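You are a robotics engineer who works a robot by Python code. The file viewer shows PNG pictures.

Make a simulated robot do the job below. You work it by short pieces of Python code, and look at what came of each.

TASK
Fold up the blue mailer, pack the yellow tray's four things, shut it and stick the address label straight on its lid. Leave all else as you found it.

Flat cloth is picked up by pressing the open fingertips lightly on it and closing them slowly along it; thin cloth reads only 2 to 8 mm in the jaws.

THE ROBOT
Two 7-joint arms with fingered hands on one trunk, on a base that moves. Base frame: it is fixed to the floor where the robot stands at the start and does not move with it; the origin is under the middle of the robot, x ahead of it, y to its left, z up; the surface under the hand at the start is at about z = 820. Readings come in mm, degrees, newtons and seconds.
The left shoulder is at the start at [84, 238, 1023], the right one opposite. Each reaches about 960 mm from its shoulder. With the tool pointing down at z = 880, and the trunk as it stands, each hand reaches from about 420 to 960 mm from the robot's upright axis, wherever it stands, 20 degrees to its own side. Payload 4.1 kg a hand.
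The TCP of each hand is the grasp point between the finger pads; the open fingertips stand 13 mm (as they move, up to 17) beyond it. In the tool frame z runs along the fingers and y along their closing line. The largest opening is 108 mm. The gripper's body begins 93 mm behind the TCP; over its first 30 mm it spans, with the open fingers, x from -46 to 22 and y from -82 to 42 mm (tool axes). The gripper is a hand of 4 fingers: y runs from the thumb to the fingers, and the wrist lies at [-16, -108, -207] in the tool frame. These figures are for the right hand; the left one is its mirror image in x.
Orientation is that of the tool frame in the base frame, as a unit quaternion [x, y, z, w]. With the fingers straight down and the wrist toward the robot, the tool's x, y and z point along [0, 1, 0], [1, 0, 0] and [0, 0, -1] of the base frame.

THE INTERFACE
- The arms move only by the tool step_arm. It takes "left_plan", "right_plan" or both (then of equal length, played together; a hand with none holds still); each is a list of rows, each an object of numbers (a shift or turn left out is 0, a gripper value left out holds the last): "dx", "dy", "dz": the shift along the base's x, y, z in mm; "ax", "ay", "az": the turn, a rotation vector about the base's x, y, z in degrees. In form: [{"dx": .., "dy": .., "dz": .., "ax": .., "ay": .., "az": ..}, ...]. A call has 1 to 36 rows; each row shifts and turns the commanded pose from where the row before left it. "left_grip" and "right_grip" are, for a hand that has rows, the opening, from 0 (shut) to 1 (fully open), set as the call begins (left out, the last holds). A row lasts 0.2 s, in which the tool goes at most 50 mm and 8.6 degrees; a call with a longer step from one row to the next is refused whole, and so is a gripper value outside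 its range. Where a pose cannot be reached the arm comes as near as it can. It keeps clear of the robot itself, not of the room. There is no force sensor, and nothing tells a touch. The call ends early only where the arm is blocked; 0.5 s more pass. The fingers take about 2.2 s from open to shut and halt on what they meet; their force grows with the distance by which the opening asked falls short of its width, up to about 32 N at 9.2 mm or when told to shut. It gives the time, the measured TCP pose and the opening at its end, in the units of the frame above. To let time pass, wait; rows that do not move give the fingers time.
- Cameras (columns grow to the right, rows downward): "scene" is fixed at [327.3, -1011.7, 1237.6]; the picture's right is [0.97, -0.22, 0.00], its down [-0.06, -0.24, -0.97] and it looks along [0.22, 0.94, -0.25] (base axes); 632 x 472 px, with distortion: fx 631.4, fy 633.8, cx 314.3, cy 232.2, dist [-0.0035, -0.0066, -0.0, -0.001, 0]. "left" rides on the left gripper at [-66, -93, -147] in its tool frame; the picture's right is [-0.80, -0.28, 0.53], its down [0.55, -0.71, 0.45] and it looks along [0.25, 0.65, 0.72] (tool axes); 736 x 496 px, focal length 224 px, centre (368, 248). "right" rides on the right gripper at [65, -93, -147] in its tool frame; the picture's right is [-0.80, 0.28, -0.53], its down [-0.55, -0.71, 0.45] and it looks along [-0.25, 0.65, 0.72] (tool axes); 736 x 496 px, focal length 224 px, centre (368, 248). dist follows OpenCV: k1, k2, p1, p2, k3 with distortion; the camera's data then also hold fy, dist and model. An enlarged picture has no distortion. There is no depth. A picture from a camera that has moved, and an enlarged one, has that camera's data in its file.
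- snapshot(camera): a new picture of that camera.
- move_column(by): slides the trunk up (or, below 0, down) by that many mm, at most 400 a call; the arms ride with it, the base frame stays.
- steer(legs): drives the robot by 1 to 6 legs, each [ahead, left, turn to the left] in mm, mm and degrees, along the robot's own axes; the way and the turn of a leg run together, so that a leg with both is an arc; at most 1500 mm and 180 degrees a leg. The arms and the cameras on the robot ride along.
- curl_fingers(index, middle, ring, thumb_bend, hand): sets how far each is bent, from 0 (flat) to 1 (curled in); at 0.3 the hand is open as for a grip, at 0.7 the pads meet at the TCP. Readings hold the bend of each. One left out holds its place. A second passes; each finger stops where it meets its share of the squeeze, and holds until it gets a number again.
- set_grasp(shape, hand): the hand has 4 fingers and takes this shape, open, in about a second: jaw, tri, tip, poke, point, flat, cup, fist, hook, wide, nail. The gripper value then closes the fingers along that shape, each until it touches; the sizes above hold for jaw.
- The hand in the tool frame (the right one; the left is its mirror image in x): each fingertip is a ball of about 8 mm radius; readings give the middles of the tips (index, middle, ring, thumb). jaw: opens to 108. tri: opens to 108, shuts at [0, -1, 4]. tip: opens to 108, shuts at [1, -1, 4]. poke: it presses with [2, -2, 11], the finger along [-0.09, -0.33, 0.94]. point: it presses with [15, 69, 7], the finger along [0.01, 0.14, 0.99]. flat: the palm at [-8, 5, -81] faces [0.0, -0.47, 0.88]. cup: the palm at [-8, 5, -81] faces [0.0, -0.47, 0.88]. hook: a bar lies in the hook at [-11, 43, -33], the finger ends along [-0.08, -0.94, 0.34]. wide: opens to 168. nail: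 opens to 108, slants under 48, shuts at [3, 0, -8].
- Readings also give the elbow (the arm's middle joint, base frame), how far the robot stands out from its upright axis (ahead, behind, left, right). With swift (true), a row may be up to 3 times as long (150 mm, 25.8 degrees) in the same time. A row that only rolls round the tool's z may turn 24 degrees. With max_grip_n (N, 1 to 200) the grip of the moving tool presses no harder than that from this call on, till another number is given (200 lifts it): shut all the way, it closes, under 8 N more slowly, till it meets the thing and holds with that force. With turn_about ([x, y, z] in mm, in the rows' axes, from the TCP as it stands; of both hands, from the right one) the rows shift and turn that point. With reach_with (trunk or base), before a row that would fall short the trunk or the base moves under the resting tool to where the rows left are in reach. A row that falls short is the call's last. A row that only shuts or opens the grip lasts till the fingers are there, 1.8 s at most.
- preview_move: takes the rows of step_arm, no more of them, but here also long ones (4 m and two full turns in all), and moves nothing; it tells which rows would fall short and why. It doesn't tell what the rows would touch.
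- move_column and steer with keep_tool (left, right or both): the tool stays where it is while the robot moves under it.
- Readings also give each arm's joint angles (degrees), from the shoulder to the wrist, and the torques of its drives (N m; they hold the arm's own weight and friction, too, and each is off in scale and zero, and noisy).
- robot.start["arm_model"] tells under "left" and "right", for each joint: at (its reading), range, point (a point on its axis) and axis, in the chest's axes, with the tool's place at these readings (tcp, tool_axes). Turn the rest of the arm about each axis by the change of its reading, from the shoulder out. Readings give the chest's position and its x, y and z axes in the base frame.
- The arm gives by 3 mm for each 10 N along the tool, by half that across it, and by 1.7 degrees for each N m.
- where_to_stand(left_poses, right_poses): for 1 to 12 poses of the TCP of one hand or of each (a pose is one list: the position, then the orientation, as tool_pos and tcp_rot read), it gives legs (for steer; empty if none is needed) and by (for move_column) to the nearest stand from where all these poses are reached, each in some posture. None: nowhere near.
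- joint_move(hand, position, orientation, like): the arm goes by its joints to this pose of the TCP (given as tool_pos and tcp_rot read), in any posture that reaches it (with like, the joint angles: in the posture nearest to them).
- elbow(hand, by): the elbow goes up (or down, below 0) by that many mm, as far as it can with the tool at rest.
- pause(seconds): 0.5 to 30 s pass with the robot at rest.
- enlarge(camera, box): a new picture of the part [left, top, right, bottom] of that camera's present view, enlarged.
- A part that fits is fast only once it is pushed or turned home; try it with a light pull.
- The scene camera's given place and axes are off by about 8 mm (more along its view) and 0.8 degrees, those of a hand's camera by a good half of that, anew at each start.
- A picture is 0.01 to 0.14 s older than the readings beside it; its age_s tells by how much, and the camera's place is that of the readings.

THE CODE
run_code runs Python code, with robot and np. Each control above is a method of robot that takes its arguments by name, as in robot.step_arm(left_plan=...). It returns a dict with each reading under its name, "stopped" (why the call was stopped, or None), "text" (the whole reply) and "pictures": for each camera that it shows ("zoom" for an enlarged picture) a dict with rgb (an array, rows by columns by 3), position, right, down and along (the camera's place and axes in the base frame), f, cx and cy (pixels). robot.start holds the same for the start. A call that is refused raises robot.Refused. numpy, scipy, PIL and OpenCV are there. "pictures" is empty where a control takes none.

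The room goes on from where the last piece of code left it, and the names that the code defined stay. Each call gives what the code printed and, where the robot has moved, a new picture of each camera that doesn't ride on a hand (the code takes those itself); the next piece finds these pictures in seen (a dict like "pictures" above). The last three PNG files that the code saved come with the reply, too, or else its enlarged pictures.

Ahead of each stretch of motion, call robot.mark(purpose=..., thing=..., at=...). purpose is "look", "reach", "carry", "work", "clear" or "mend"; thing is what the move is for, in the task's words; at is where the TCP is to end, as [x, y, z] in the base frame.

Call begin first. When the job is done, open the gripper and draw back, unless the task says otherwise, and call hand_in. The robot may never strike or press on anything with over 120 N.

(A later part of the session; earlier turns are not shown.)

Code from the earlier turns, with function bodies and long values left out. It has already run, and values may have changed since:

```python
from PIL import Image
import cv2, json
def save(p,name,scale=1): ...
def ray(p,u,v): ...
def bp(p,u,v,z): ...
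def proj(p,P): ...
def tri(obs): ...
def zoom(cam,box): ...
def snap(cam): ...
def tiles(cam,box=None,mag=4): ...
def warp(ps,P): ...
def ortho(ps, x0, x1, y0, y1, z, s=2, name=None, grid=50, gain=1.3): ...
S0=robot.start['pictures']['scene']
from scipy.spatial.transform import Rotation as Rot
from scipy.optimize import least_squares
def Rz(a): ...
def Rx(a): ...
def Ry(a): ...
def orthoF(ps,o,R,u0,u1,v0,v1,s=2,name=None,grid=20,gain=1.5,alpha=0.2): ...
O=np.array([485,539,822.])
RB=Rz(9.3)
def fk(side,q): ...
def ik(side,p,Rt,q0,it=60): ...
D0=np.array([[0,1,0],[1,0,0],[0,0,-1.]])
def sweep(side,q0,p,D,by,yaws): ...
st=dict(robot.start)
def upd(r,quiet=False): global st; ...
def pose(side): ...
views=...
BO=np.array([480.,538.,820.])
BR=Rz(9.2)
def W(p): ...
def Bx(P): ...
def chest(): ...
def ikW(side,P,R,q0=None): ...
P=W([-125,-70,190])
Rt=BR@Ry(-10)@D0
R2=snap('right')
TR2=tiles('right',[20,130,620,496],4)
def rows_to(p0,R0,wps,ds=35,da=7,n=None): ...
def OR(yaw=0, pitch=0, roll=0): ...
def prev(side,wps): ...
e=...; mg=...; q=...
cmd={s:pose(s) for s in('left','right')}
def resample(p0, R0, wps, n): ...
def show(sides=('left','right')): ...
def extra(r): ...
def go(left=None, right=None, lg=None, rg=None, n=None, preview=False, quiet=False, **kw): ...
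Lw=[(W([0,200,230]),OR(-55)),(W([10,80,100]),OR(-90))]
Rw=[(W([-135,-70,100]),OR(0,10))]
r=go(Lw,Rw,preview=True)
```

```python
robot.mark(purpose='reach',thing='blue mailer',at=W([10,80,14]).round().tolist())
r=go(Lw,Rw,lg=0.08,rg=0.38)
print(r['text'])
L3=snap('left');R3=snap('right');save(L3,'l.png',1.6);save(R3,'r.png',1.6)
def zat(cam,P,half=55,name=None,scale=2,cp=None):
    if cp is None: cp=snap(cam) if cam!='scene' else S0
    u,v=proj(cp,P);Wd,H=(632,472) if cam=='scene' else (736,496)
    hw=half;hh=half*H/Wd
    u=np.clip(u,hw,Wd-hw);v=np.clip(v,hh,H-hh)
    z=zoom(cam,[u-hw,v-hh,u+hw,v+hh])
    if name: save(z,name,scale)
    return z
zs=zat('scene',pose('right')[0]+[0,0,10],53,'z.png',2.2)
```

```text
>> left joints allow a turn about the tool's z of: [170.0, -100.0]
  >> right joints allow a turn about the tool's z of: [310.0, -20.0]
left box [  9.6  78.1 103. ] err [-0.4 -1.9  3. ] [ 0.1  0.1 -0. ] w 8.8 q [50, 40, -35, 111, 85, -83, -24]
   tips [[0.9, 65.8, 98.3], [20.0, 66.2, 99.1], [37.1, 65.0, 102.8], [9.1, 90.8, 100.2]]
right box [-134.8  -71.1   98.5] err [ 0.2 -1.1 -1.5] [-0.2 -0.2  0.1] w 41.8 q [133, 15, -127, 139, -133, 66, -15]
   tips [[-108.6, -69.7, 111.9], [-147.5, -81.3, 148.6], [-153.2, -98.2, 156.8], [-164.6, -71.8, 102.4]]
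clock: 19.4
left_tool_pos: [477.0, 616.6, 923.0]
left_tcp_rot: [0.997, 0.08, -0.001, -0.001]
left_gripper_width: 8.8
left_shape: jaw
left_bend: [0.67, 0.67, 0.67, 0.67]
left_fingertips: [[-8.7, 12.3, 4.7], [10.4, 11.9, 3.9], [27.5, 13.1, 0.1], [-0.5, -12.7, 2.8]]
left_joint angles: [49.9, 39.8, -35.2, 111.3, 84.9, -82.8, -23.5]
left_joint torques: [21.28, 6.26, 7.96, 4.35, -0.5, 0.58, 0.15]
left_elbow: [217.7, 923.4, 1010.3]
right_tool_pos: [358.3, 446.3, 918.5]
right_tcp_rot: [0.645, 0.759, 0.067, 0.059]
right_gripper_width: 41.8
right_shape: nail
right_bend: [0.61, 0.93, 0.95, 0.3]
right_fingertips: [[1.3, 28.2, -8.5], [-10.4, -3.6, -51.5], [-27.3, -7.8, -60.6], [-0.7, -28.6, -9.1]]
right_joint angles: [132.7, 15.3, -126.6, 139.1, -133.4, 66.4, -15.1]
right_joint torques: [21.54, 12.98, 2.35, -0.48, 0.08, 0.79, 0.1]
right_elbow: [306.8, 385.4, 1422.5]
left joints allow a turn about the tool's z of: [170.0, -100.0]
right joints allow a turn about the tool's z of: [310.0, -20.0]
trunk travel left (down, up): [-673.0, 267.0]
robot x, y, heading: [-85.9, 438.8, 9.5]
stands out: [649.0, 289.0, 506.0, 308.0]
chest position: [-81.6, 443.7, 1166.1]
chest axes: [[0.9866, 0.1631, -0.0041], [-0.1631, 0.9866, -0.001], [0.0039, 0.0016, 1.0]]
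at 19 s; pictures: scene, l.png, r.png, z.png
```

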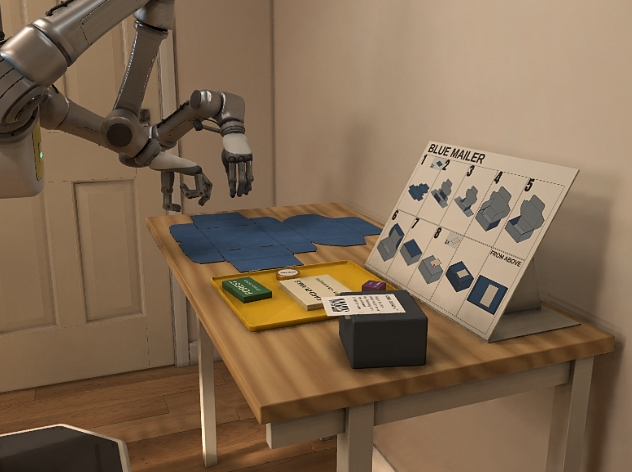

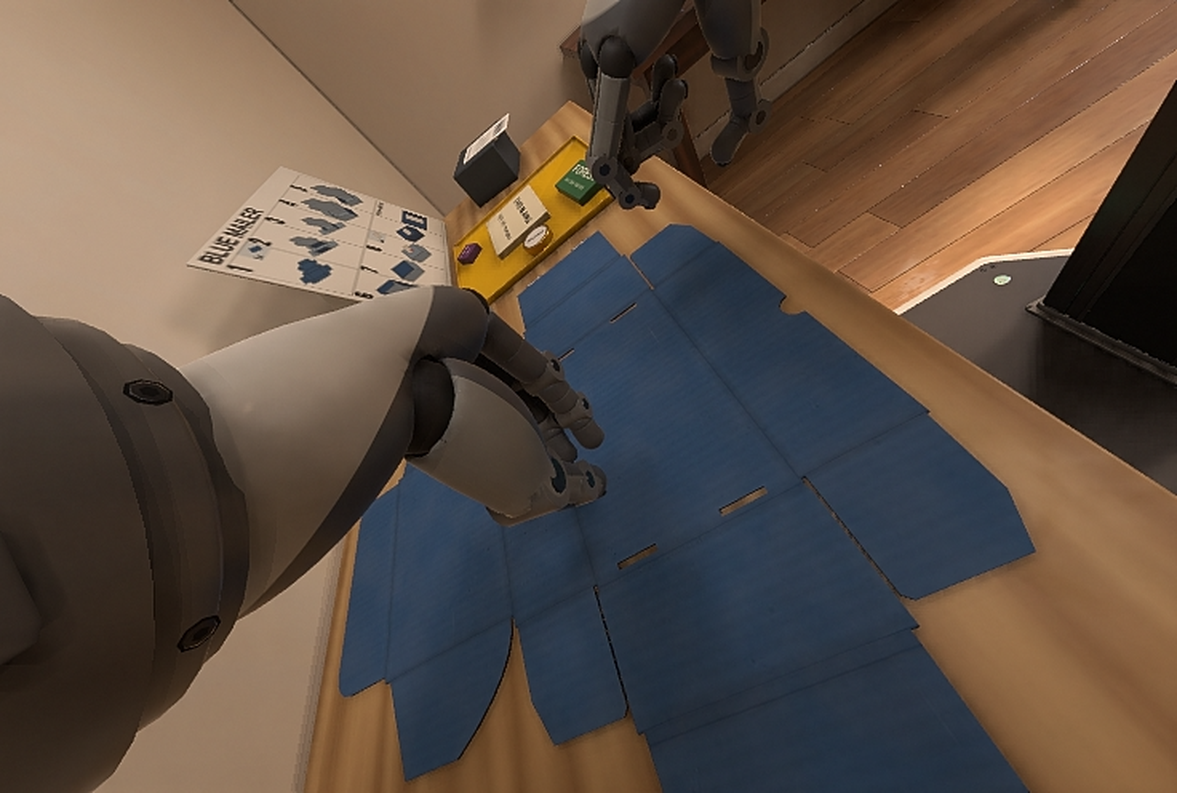

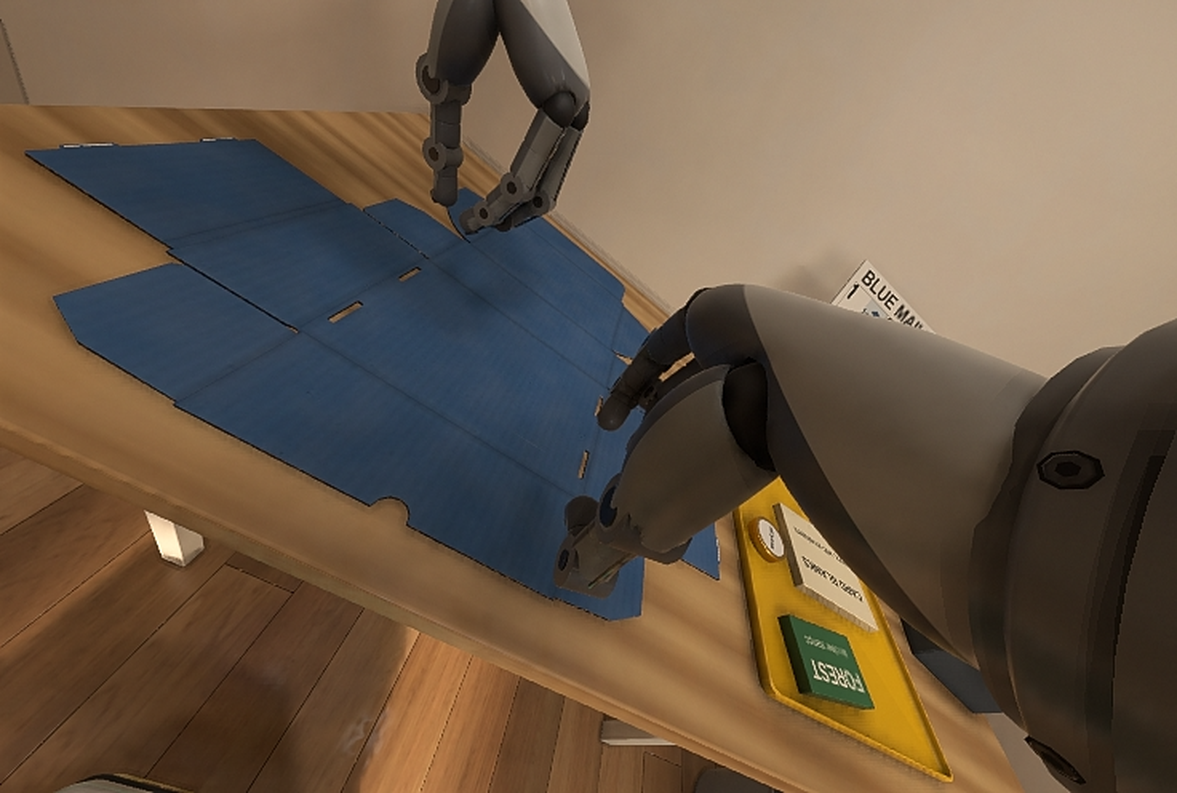

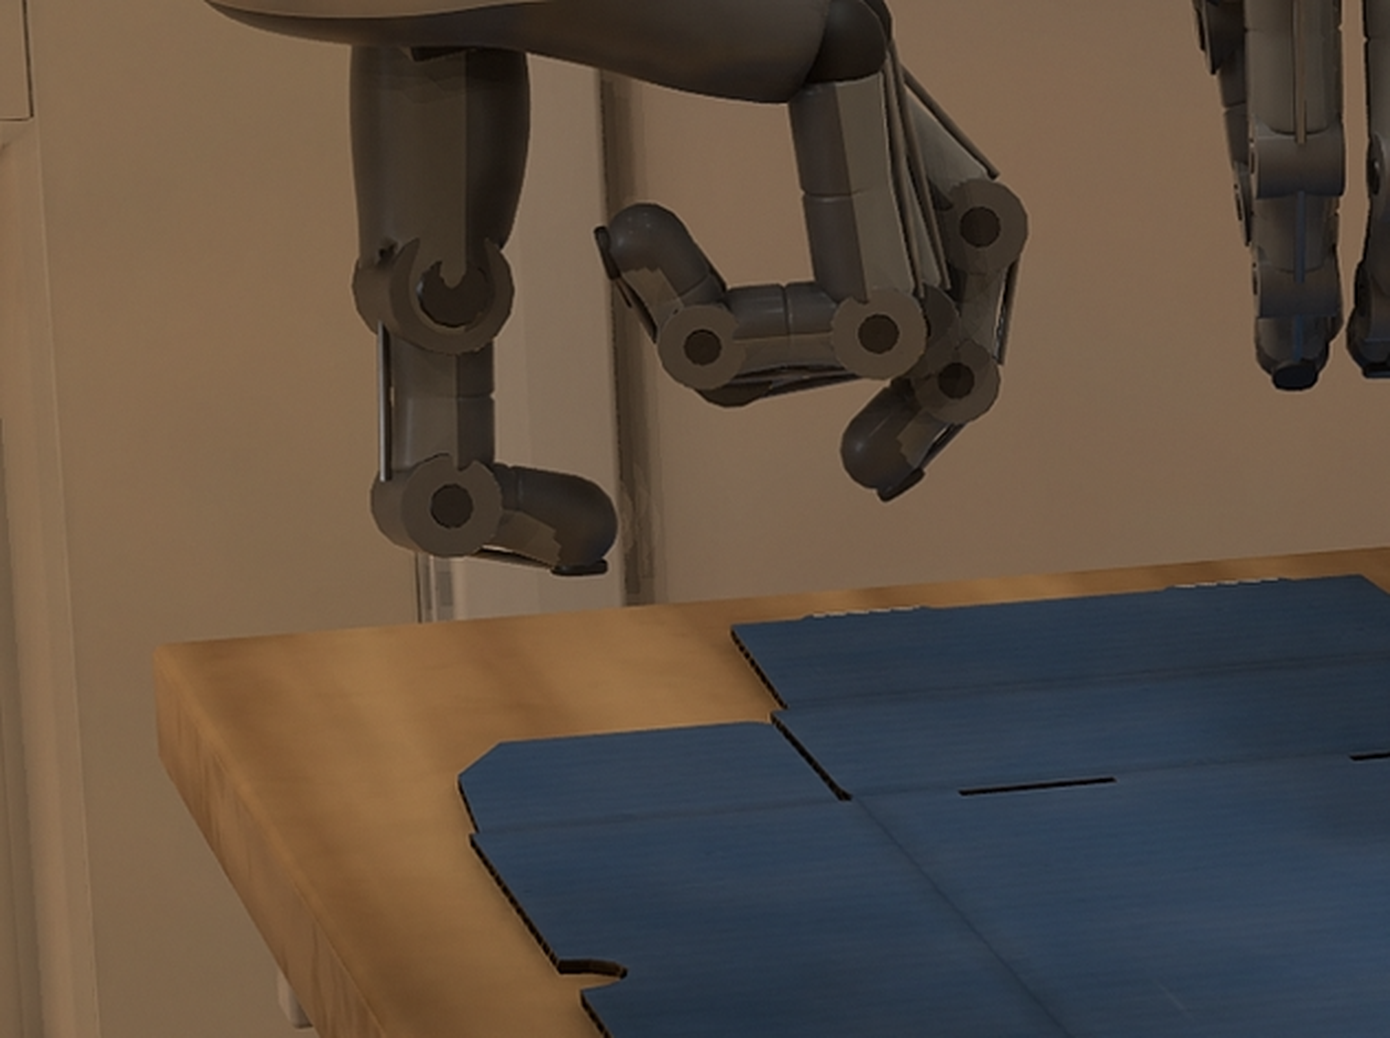

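```python
TL3=tiles('left',[200,120,660,496],4);views.append(dict(cam='left',ps=TL3,tool=pose('left')))
TR3=tiles('right',[0,70,470,400],4);views.append(dict(cam='right',ps=TR3,tool=pose('right')))
# template: named straight edges (u0,v0,u1,v1), mirrored in v
par0=dict(vin=277,uin0=74,uin1=71,vout=194.5,uout=78.3,veart=186,uear0=80,uear1=152,uear2=148.5,vear2=161,uear3=136,uw=154,vear=113.7,vd=173,ud0=219,ud1=273,ud2=297.5,vl=105.5,vt=100,ut=377,s0=108,s1=112.7,su0=25,su1=57)
pk=list(par0)
def edges(d):
    E=[(-20,d['vin'],20,d['vin']),(60,d['vin'],68,d['vin']),(-60,d['vin'],-68,d['vin']),
       (d['ud0'],d['vd'],d['ud1'],d['vd']),(d['ud1'],d['vd'],d['ud2'],d['vl']),(310,d['vt'],350,d['vt']),(d['ut'],0,d['ut'],72),(-d['uw'],16,-d['uw'],110)]
    for s in(1,-1):
        E+=[(s*d['uin0'],d['vout'],s*d['uin1'],d['vin']),(s*86,d['veart'],s*d['uear3'],d['veart']),(s*d['uear3'],d['veart'],s*d['uear2'],d['vear2']),(s*d['uear2'],d['vear2'],s*d['uear1'],d['vear']),
            (s*d['su0'],d['s0'],s*d['su1'],d['s0']),(s*d['su0'],d['s1'],s*d['su1'],d['s1'])]
    E=np.array(E,float);return np.vstack([E,E*[1,-1,1,-1]])
def sample(ps,P):
    return warp(ps,P).astype(float)
def find_edges(v,o,R,d,rng=4,corr=None):
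    ps=v['ps'] if corr is None else corr(v)
    E=edges(d);out=[]
    for k,e in enumerate(E):
        a,b=e[:2],e[2:];L=np.linalg.norm(b-a);t=(b-a)/L;nn=np.array([-t[1],t[0]])
        ss=np.linspace(0.15,0.85,max(3,int(L/8)))*L
        slot=abs(abs(a[1])-d['s0'])<.01 or abs(abs(a[1])-d['s1'])<.01
        r_=min(rng,2) if slot else rng
        if slot and rng>2.5: continue
        off=np.arange(-r_,r_+.01,0.1)
        Q=a+ss[:,None,None]*t+off[None,:,None]*nn
        P=o+Q[...,:1]*R[:,0]+Q[...,1:]*R[:,1]
        im=sample(ps,P);bl=im[...,2]-im[...,0]
        for i in range(len(ss)):
            if (im[i].sum(1)==0).any(): continue
            x=bl[i];flip=x[:5].mean()<x[-5:].mean()
            if flip: x=x[::-1];Bc=im[i,::-1,2];Rc=im[i,::-1,0];of=off[::-1]
            else: Bc=im[i,:,2];Rc=im[i,:,0];of=off
            b0=x[:5].mean()
            if b0<18 or x[-5:].mean()>-(5 if slot or v['cam']=='scene' else 35): continue
            j=np.argmax(x<b0*0.5);lo=x[j:j+12].min();j=np.argmax(x<(b0+max(lo,-b0))/2)
            if j<4 or j>len(x)-5: continue
            q=a+ss[i]*t+of[j]*nn;Pw=o+q[0]*R[:,0]+q[1]*R[:,1]
            p=ps[0];Cm=np.array([p['right'],p['down'],p['along']])
            out.append((k,np.linalg.solve(Cm.T,Pw-p['position'])))
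    return out
for i in (5,6,7): orthoF(views[i]['ps'],O,RB,-220,420,-340,340,s=1.6,name=f'o{i}.png',grid=50)
print(len(views))
```

```text
8
at 19 s; pictures: o5.png, o6.png, o7.png
```

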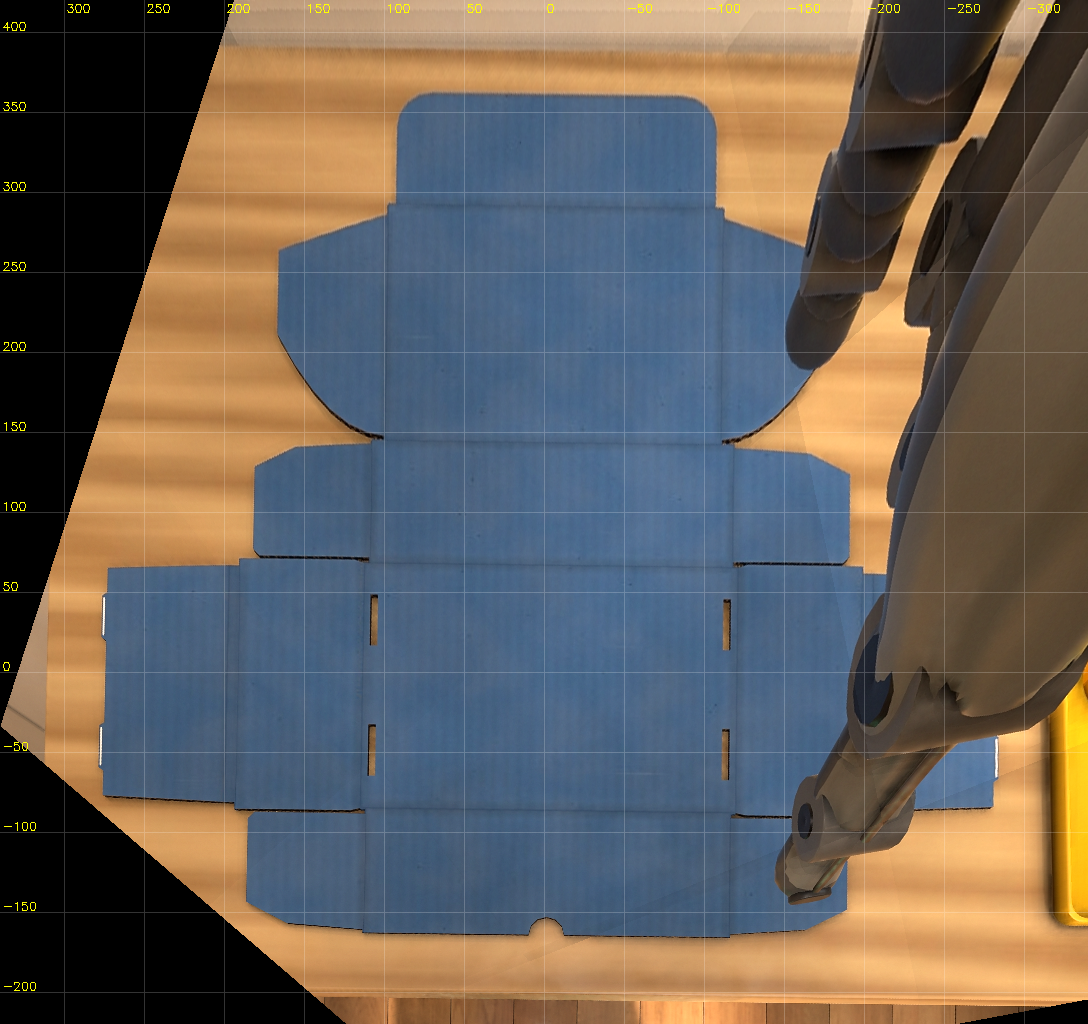

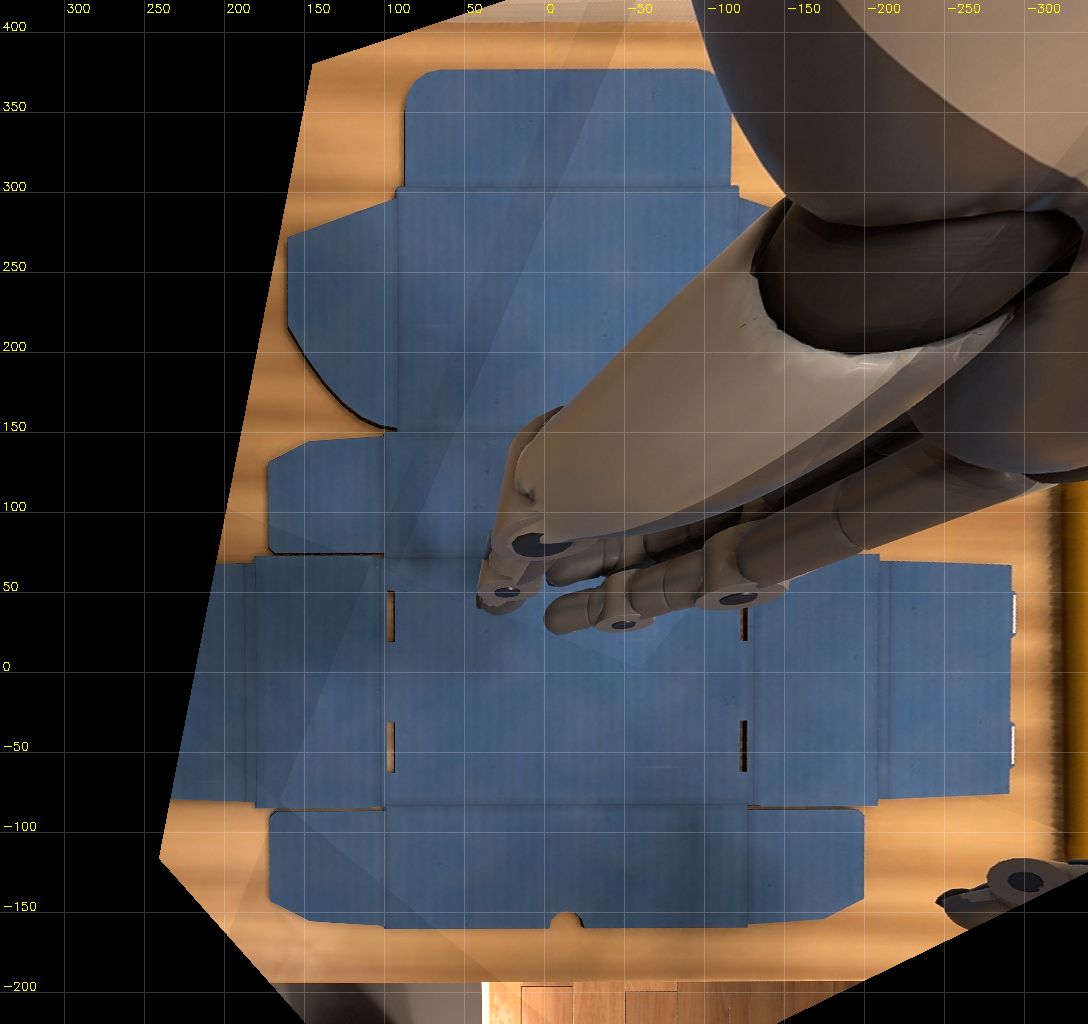

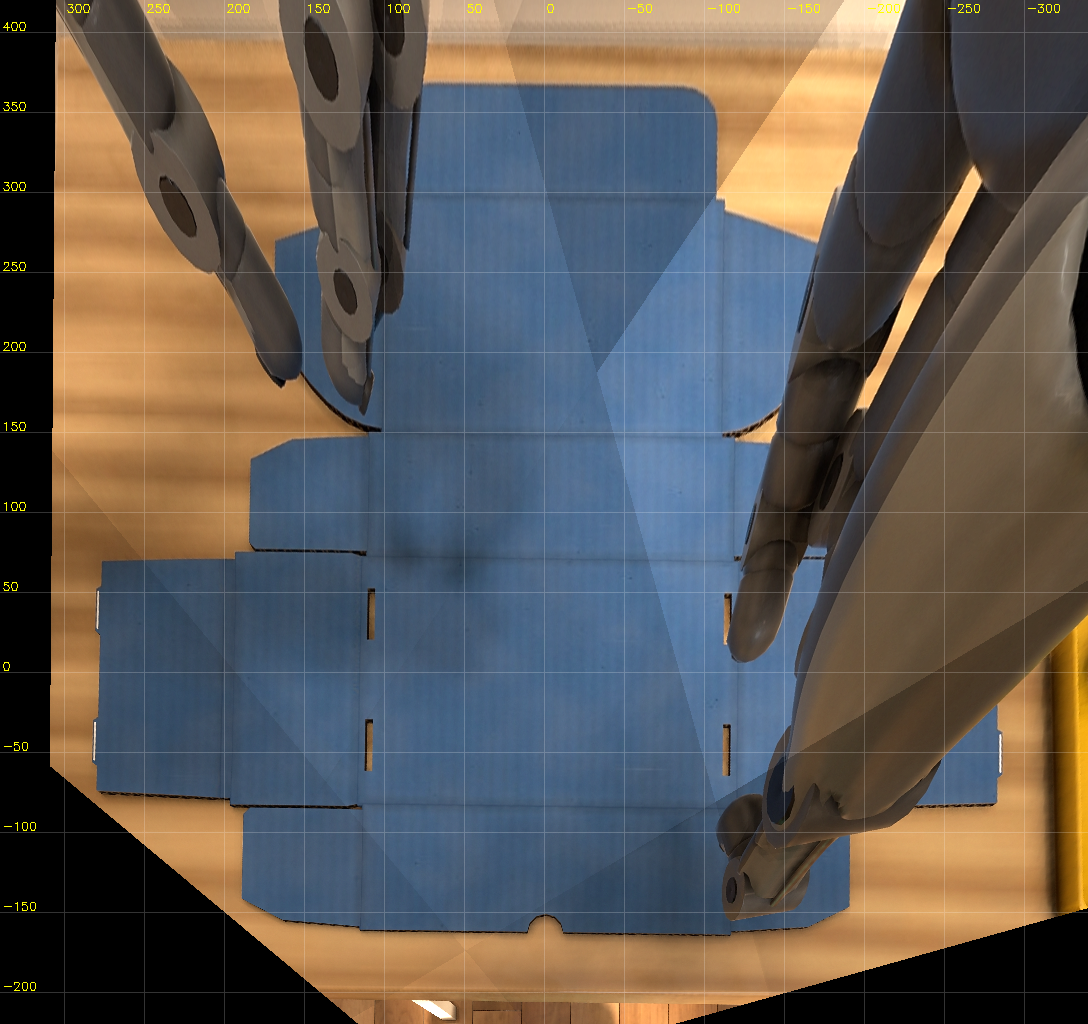

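```python
def campose(p): return np.array(p['position'],float),np.array([p['right'],p['down'],p['along']],float).T
def edge_res(obs,c,C,o,R,E):
    k=np.array([a for a,b in obs]);d=np.array([b for a,b in obs])@C.T@R;c_=(c-o)@R
    q=(c_+d*(-c_[2]/d[:,2:3]))[:,:2];e=E[k];t=e[:,2:]-e[:,:2];t/=np.linalg.norm(t,axis=1)[:,None]
    return (q[:,0]-e[:,0])*-t[:,1]+(q[:,1]-e[:,1])*t[:,0]
init={0:(0,0),2:(8,30),3:(-2,4),4:(-15,-1),5:(-10,0),6:(-5,-13),7:(-7,-1)}
def fitview(v,o,R,d,rngs=(8,5,3,2)):
    c,C=campose(v['ps'][0]);E=edges(d)
    for rng in rngs:
        obs=find_edges(v,o,R,d,rng)
        f=lambda x: np.r_[edge_res(obs,c,C,o+x[:3],Rot.from_rotvec(x[3:]/57.3).as_matrix()@R,E),x[2]/30,x[3:5]/3]
        s=least_squares(f,np.zeros(6),loss='soft_l1',f_scale=0.5);o=o+s.x[:3];R=Rot.from_rotvec(s.x[3:]/57.3).as_matrix()@R
    v['obs']=obs;v['o']=o;v['R']=R
    return len(obs),np.round(np.median(np.abs(s.fun)),2),o.round(1),Rot.from_matrix(R).as_rotvec(degrees=True).round(2)
for i,(du,dv) in init.items(): print(i,views[i]['cam'],fitview(views[i],O+RB@[du,dv,0],RB,par0))
```

```text
0 left (142, np.float64(0.15), array([484.5, 539.1, 821.4]), array([ 0.49, -0.38,  9.34]))
2 scene (192, np.float64(0.16), array([485. , 537.7, 830.2]), array([0.15, 0.09, 8.72]))
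3 left (141, np.float64(0.32), array([485.1, 538.2, 816.3]), array([0.51, 0.28, 9.41]))
4 right (203, np.float64(0.31), array([470.8, 534.6, 822.3]), array([-0.22,  0.65,  8.59]))
5 right (169, np.float64(0.31), array([474.9, 533.6, 823. ]), array([0.11, 0.65, 8.58]))
6 left (172, np.float64(0.19), array([481.2, 524.3, 823.1]), array([ 0.26, -0.3 ,  9.55]))
7 right (122, np.float64(0.26), array([475.5, 534.4, 825.1]), array([0.01, 0.37, 8.53]))
at 19 s; pictures: none, as the robot has not moved
```

```python
vi=[0,2,3,4,5,6,7]
CAL={k:np.zeros(6) for k in('left','right','scene')}
def applycal(c,C,x): return c+C@x[:3],C@Rot.from_rotvec(x[3:]/57.2958).as_matrix()
balls=[]  # (cam, c, C, dir_cam, world point or None)
def unpack(x):
    o=x[:3];R=Rz(x[3]);d=dict(zip(pk,x[4:4+len(pk)]));k=4+len(pk)
    cal={'left':x[k:k+6],'right':x[k+6:k+12],'scene':x[k+12:k+18]};return o,R,d,cal,x[k+18:].reshape(-1,6)
def gres(x,sp=0.7,sr=0.1):
    o,R,d,cal,nz=unpack(x);E=edges(d);out=[]
    for j,i in enumerate(vi):
        v=views[i];c,C=applycal(*campose(v['ps'][0]),cal[v['cam']]+nz[j])
        r=edge_res(v['obs'],c,C,o,R,E)/(1.5 if v['cam']=='scene' else 0.7);out.append(np.sign(r)*np.sqrt(2*(np.sqrt(1+r*r)-1)))
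        out.append(nz[j]/np.array([sp]*3+[sr]*3))
    for cam,c,C,dc,P,sg in balls:
        c,C=applycal(c,C,cal[cam]);dd=C@dc;dd/=np.linalg.norm(dd);out.append(np.cross(dd,P-c)/sg)
    out+=[cal['left']/[3,3,4,.35,.35,.35],cal['right']/[3,3,4,.35,.35,.35],cal['scene']/[6,6,12,.6,.6,.6],[(o[2]-822)/4],(x[4:4+len(pk)]-np.array([par0[k] for k in pk]))/10]
    return np.concatenate(out)
x0=np.r_[480,535,822,9.1,[par0[k] for k in pk],np.zeros(18+6*len(vi))]
def gfit():
    global o_,R_,par,CAL,x0
    s=least_squares(gres,x0);x0=s.x;o_,R_,par,CAL,nz=unpack(s.x)
    sd=np.sqrt(np.diag(np.linalg.inv(s.jac.T@s.jac)))
    print(s.x[:4].round(2),sd[:4].round(2));print({k:round(v,1) for k,v in par.items()});print({k:v.round(2) for k,v in CAL.items()});print(sd[4+len(pk):4+len(pk)+18].round(2));print(nz.round(2))
gfit()
def cp(p,cam):
    c,C=applycal(*campose(p),CAL[cam]);q=dict(p);q.update(position=c,right=C[:,0],down=C[:,1],along=C[:,2]);return q
def tipsW(side):
    p,R=pose(side);return [p+R@np.array(t) for t in st[side+'_fingertips']]
def drawballs(z,cam,pts,name,scale=2,r=8):
    q=cp(z,cam);im=np.ascontiguousarray(np.clip(np.array(Image.fromarray(z['rgb']).resize((int(z['rgb'].shape[1]*scale),int(z['rgb'].shape[0]*scale)),Image.LANCZOS))*1.6,0,255).astype(np.uint8))
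    for P in pts:
        d=P-q['position'];d/=np.linalg.norm(d);a=np.cross(d,[0,0.1,1]);a/=np.linalg.norm(a);b=np.cross(d,a)
        t=np.linspace(0,2*np.pi,40);uv=proj(q,P+r*(np.cos(t)[:,None]*a+np.sin(t)[:,None]*b))*scale
        cv2.polylines(im,[uv.astype(np.int32)],True,(0,255,0),1)
    Image.fromarray(im).save(name)
allt=tipsW('left')+tipsW('right')
zs=zat('scene',(pose('right')[0]+pose('left')[0])/2,60);drawballs(zs,'scene',allt,'z1.png')
zl=zat('left',pose('right')[0],80);drawballs(zl,'left',allt,'z2.png',1.6)
zr=zat('right',pose('left')[0],70);drawballs(zr,'right',allt,'z3.png',1.6)
```

```text
[475.58 533.18 826.36   9.16] [0.69 0.69 1.88 0.1 ]
{'vin': np.float64(273.9), 'uin0': np.float64(73.7), 'uin1': np.float64(70.5), 'vout': np.float64(194.5), 'uout': np.float64(78.3), 'veart': np.float64(184.3), 'uear0': np.float64(80.0), 'uear1': np.float64(151.0), 'uear2': np.float64(147.8), 'vear2': np.float64(159.4), 'uear3': np.float64(135.2), 'uw': np.float64(153.0), 'vear': np.float64(113.6), 'vd': np.float64(171.9), 'ud0': np.float64(219.0), 'ud1': np.float64(271.9), 'ud2': np.float64(295.8), 'vl': np.float64(104.9), 'vt': np.float64(99.6), 'ut': np.float64(373.0), 's0': np.float64(106.7), 's1': np.float64(111.3), 'su0': np.float64(25.0), 'su1': np.float64(57.0)}
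{'left': array([ 1.71,  4.59, -7.47,  0.32,  0.45, -0.12]), 'right': array([ 1.01,  3.54,  2.  ,  0.78,  0.04, -0.24]), 'scene': array([-0.54, -0.13,  5.19, -0.16, -0.31, -0.25])}
[1.13 1.03 1.46 0.08 0.08 0.09 1.29 1.19 1.39 0.08 0.09 0.08 3.01 2.
 3.15 0.1  0.14 0.1 ]
[[-0.41  0.27 -0.53 -0.04  0.07 -0.04]
 [-0.01 -0.    0.02 -0.   -0.01 -0.01]
 [ 0.2  -0.48 -0.06  0.02 -0.03 -0.05]
 [ 0.27 -0.3  -0.17  0.01  0.03 -0.  ]
 [-0.19  0.12 -0.59  0.08  0.01  0.  ]
 [ 0.31  0.46  0.37  0.04 -0.    0.09]
 [-0.03  0.37  0.82 -0.02 -0.04 -0.02]]
at 19 s; pictures: z1.png, z2.png, z3.png
```

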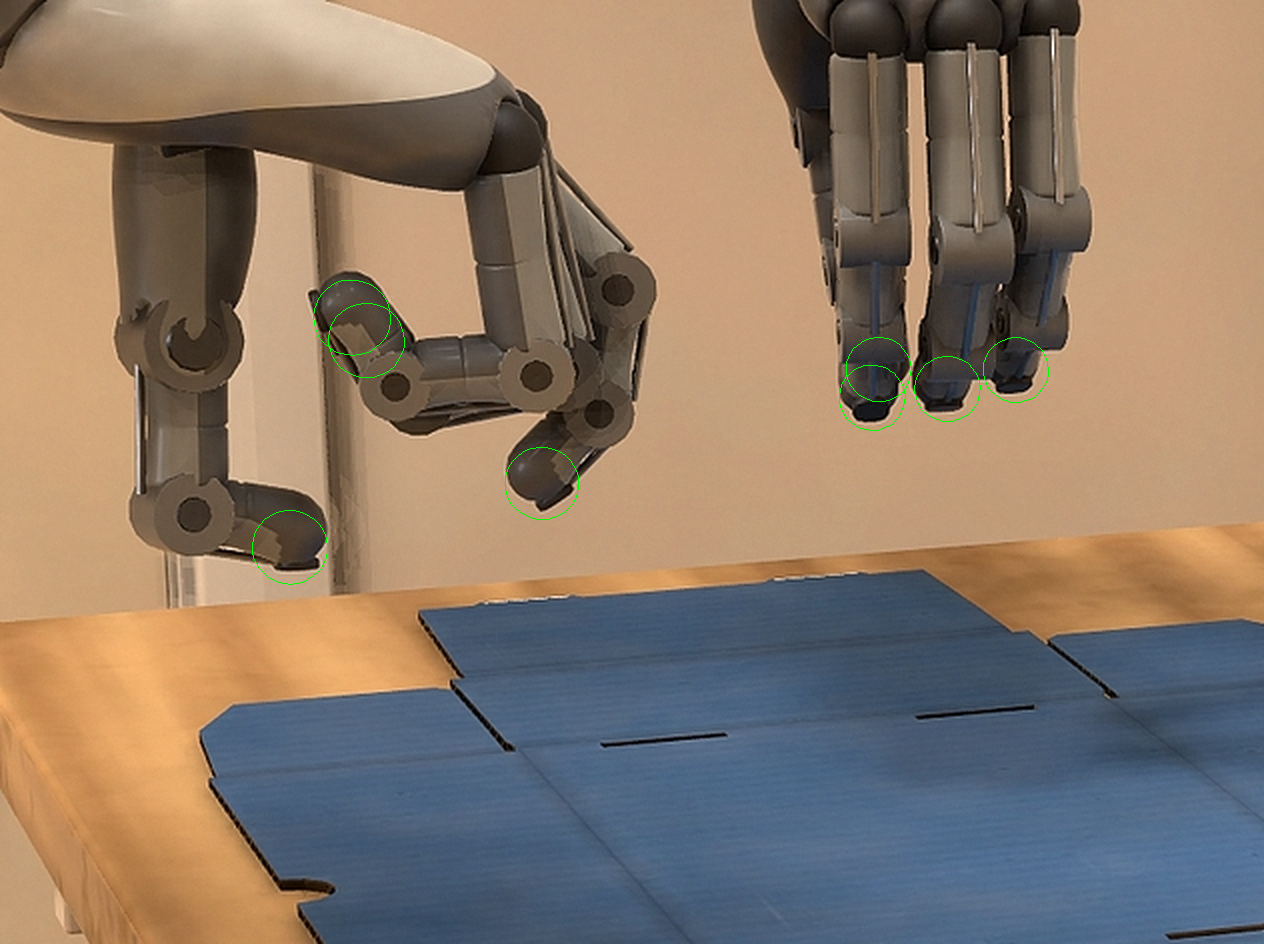

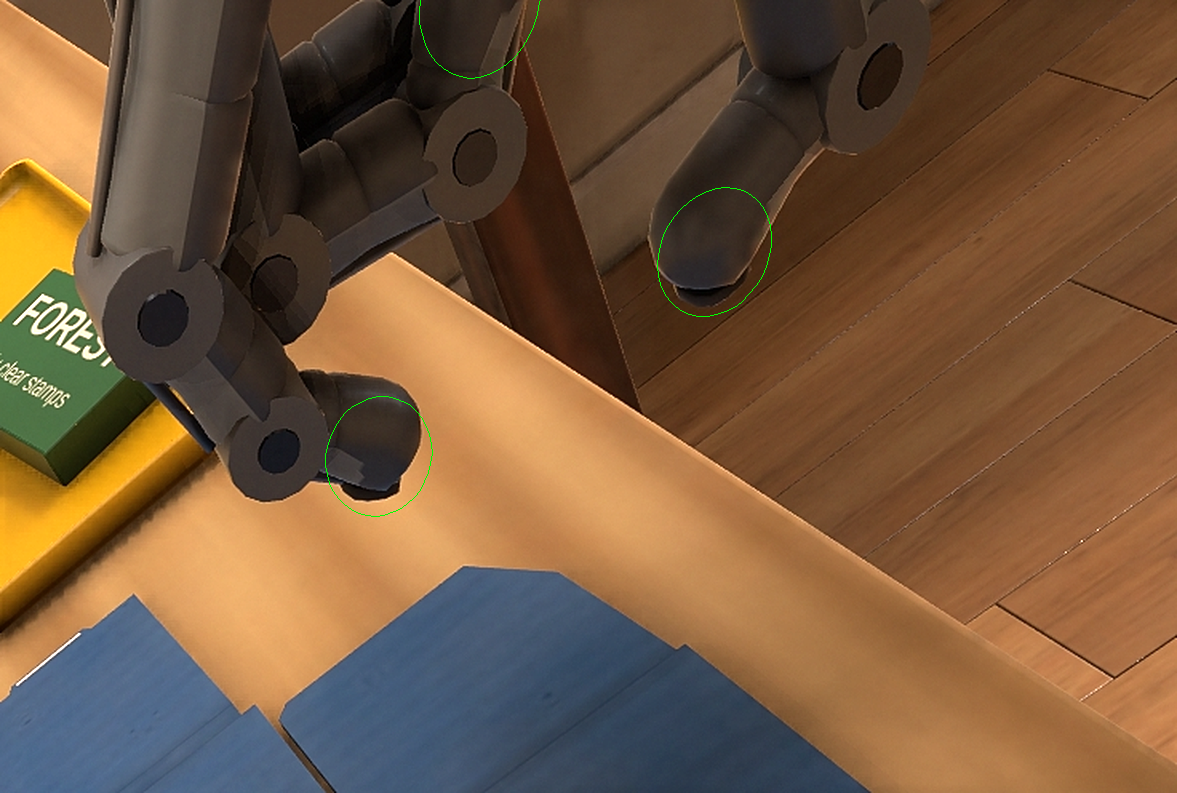

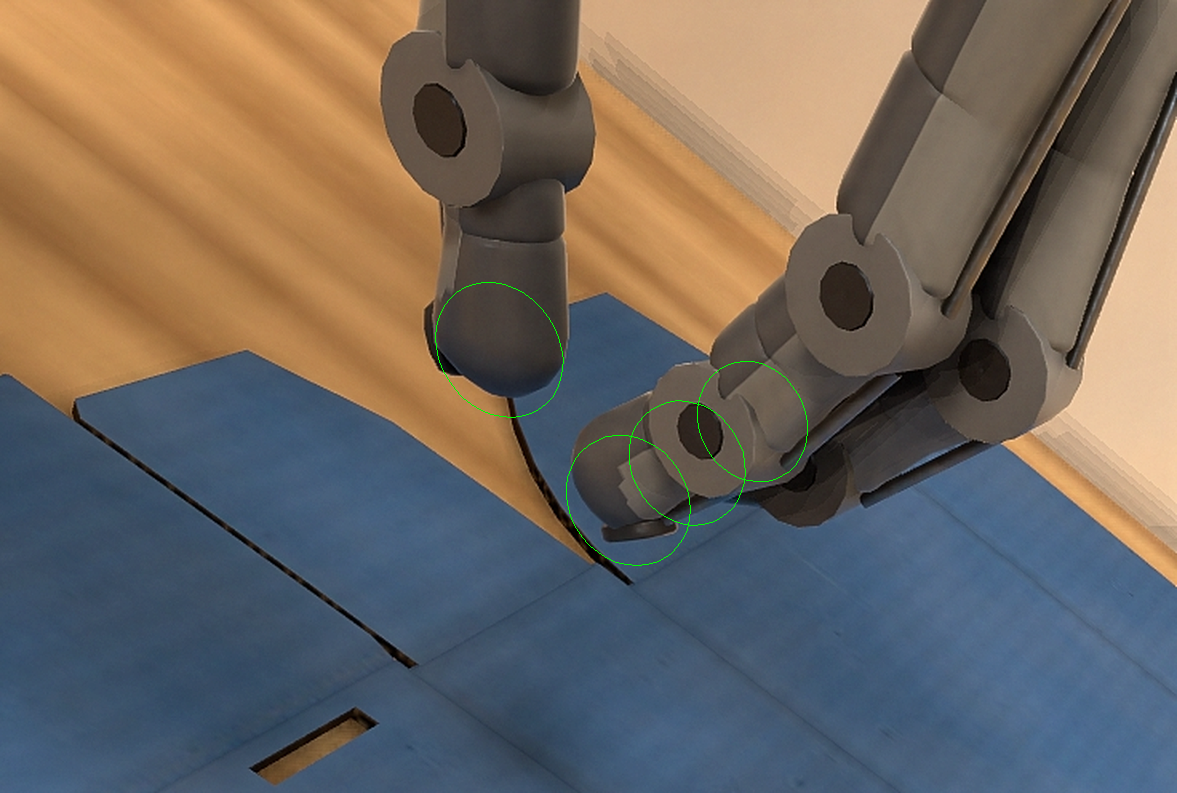

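```python
def addball(z,cam,u,v,P,sc,sg=0.8):
    c,C=campose(z);balls.append((cam,c,C,np.array([(u/sc-z['cx'])/z['f'],(v/sc-z['cy'])/z['f'],1]),P,sg))
tl,tr=tipsW('left'),tipsW('right')
addball(zs,'scene',290,528,tr[3],2);addball(zs,'scene',544,465,tr[0],2)
addball(zl,'left',368,432,tr[0],1.6);addball(zl,'left',706,230,tr[3],1.6)
addball(zr,'right',503,330,tl[3],1.6);addball(zr,'right',632,472,tl[0],1.6)
gfit()
zo=zat('left',pose('left')[0],62);drawballs(zo,'left',allt,'z1.png',1.6)
zo2=zat('right',pose('right')[0]+[0,0,10],75);drawballs(zo2,'right',allt,'z2.png',1.6)
drawballs(zr,'right',allt,'z3.png',1.6)
```

```text
[475.64 532.97 822.92   9.15] [0.58 0.5  0.75 0.09]
{'vin': np.float64(273.8), 'uin0': np.float64(73.7), 'uin1': np.float64(70.5), 'vout': np.float64(194.5), 'uout': np.float64(78.3), 'veart': np.float64(184.3), 'uear0': np.float64(80.0), 'uear1': np.float64(151.0), 'uear2': np.float64(147.8), 'vear2': np.float64(159.3), 'uear3': np.float64(135.2), 'uw': np.float64(153.0), 'vear': np.float64(113.6), 'vd': np.float64(171.9), 'ud0': np.float64(219.0), 'ud1': np.float64(271.8), 'ud2': np.float64(295.7), 'vl': np.float64(104.9), 'vt': np.float64(99.5), 'ut': np.float64(372.9), 's0': np.float64(106.7), 's1': np.float64(111.3), 'su0': np.float64(25.0), 'su1': np.float64(57.0)}
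{'left': array([ 3.67,  6.14, -4.83,  0.31,  0.46, -0.11]), 'right': array([-0.62,  5.5 ,  4.37,  0.78,  0.05, -0.22]), 'scene': array([-0.8 ,  3.24,  6.08, -0.19, -0.32, -0.25])}
[0.52 0.52 0.69 0.07 0.07 0.08 0.64 0.59 0.76 0.08 0.08 0.08 2.77 1.11
 2.99 0.05 0.11 0.1 ]
[[-0.4   0.15 -0.65 -0.02  0.06 -0.05]
 [ 0.02 -0.01  0.02  0.02  0.01  0.  ]
 [ 0.27 -0.63 -0.11  0.04 -0.03 -0.06]
 [ 0.18 -0.46  0.07  0.02  0.02 -0.  ]
 [-0.38  0.18 -0.75  0.08 -0.01 -0.  ]
 [ 0.1   0.35  0.41  0.06 -0.01  0.08]
 [-0.22  0.42  0.63 -0.02 -0.05 -0.03]]
at 19 s; pictures: z1.png, z2.png, z3.png
```

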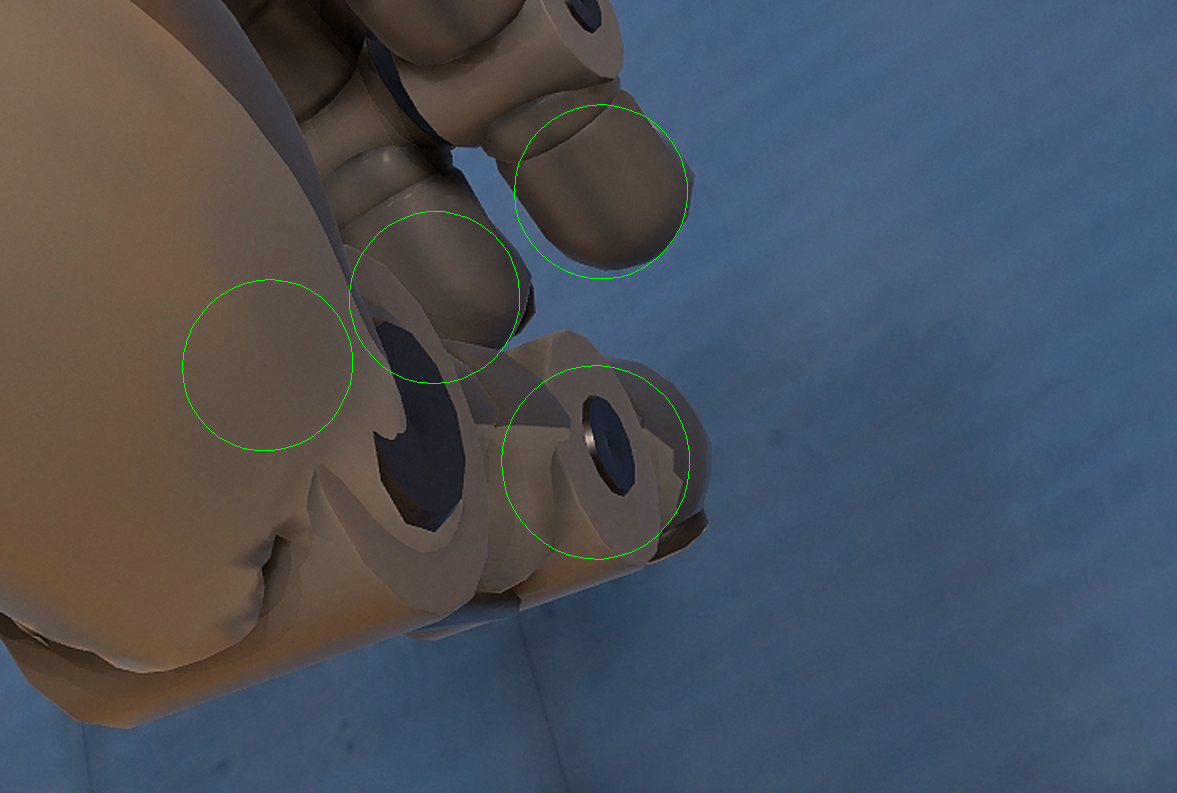

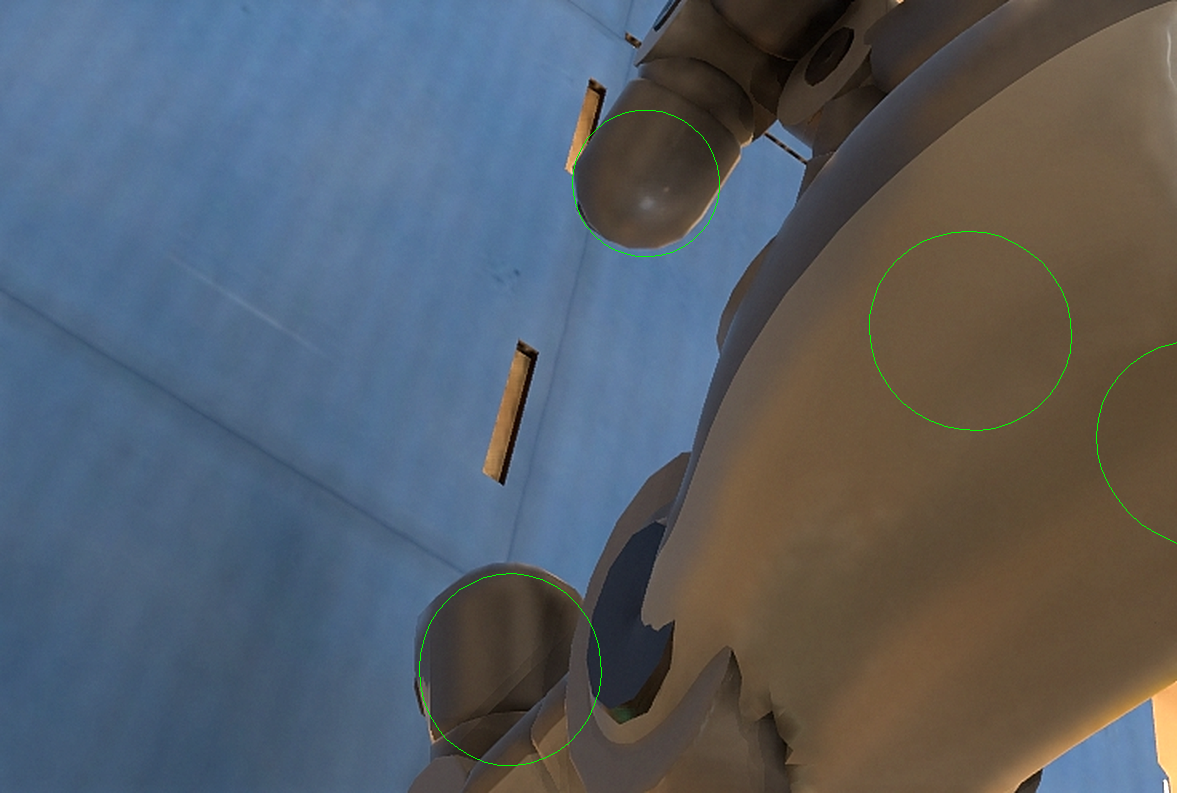

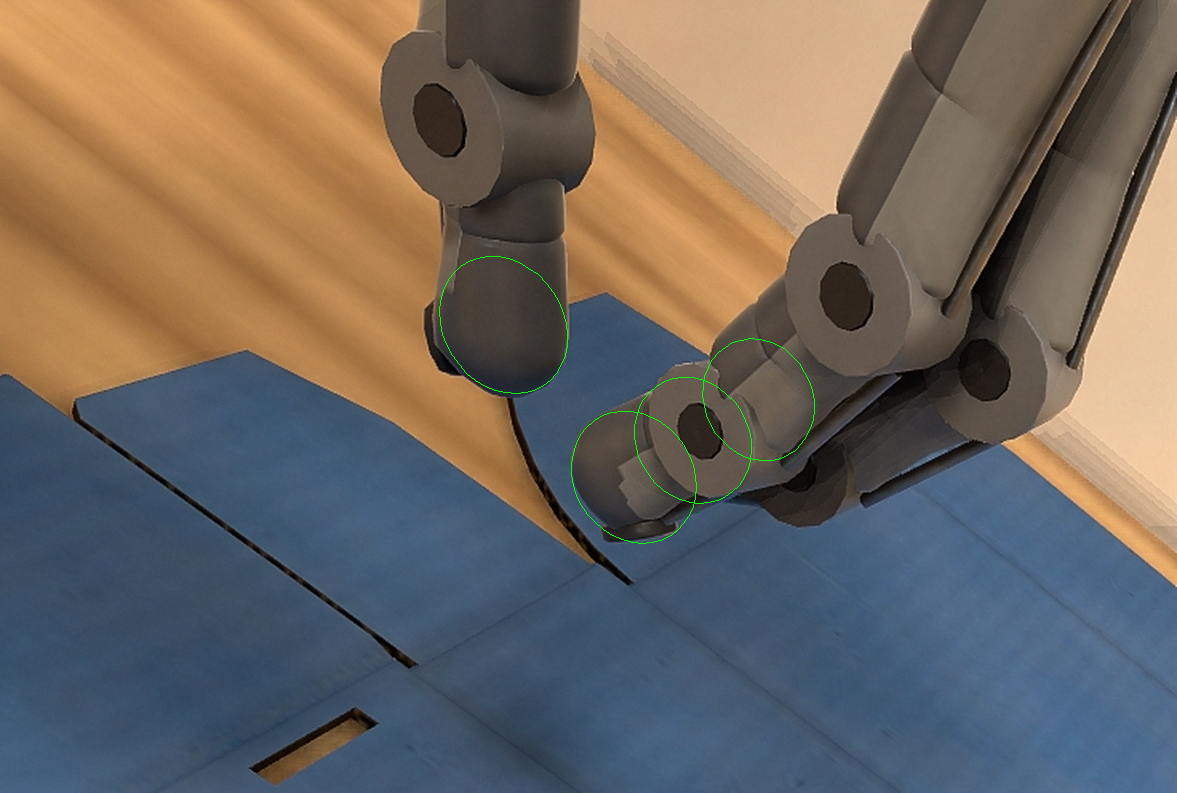

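```python
BO=np.array([475.6,533.0,820.5]);BR=Rz(9.15)
NAIL={'right':np.array([-0.7,-24.5,0.8]),'left':np.array([0.7,-24.5,0.8])}
def at(p,R,t=(0,0,0),k=None):
    w=(W(p)-R@np.asarray(t,float),R)
    return w if k is None else w+(k,)
robot.mark(purpose='reach',thing='blue mailer',at=W([15,78,12]).round().tolist())
Rr=OR(0,7)
r=go([at([15,78,30],OR(-90),k=3),at([15,78,12],OR(-90),k=3)],[at([-162,-68,20],Rr,NAIL['right'],3),at([-161,-68,1.5],Rr,NAIL['right'],3)])
def nailpos(side='right'):
    p,R=pose(side);return p+R@NAIL[side]
print(Bx(nailpos()))
zs=zat('scene',nailpos()+[20,0,10],53);drawballs(zs,'scene',tipsW('right')+tipsW('left'),'z1.png')
zl=zat('left',nailpos(),62);drawballs(zl,'left',[],'z2.png',1.6)
zr=zat('right',nailpos(),62);drawballs(zr,'right',[],'z3.png',1.6)
```

```text
>> left joints allow a turn about the tool's z of: [160.0, -130.0]
  >> right joints allow a turn about the tool's z of: [260.0, -30.0]
left box [14.2 76.1 15.5] err [-0.8 -1.9  3.5] [-0.2 -0.2  0. ] w 8.8 q [44, 37, -40, 108, 78, -77, -30]
   tips [[5.5, 63.8, 10.8], [24.6, 64.2, 11.7], [41.7, 63.0, 15.6], [13.7, 88.8, 12.6]]
right box [-137.2  -68.     5.2] err [-0.4 -0.7 -0.1] [-0.4 -0.1 -0.2] w 41.8 q [114, 13, -127, 133, -140, 76, -18]
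   tips [[-110.2, -66.6, 17.1], [-147.1, -78.0, 55.9], [-152.5, -94.8, 64.6], [-166.7, -68.5, 10.7]]
[-161.3647117   -68.61682244    1.37170821]
at 21 s; pictures: scene, z1.png, z2.png, z3.png
```

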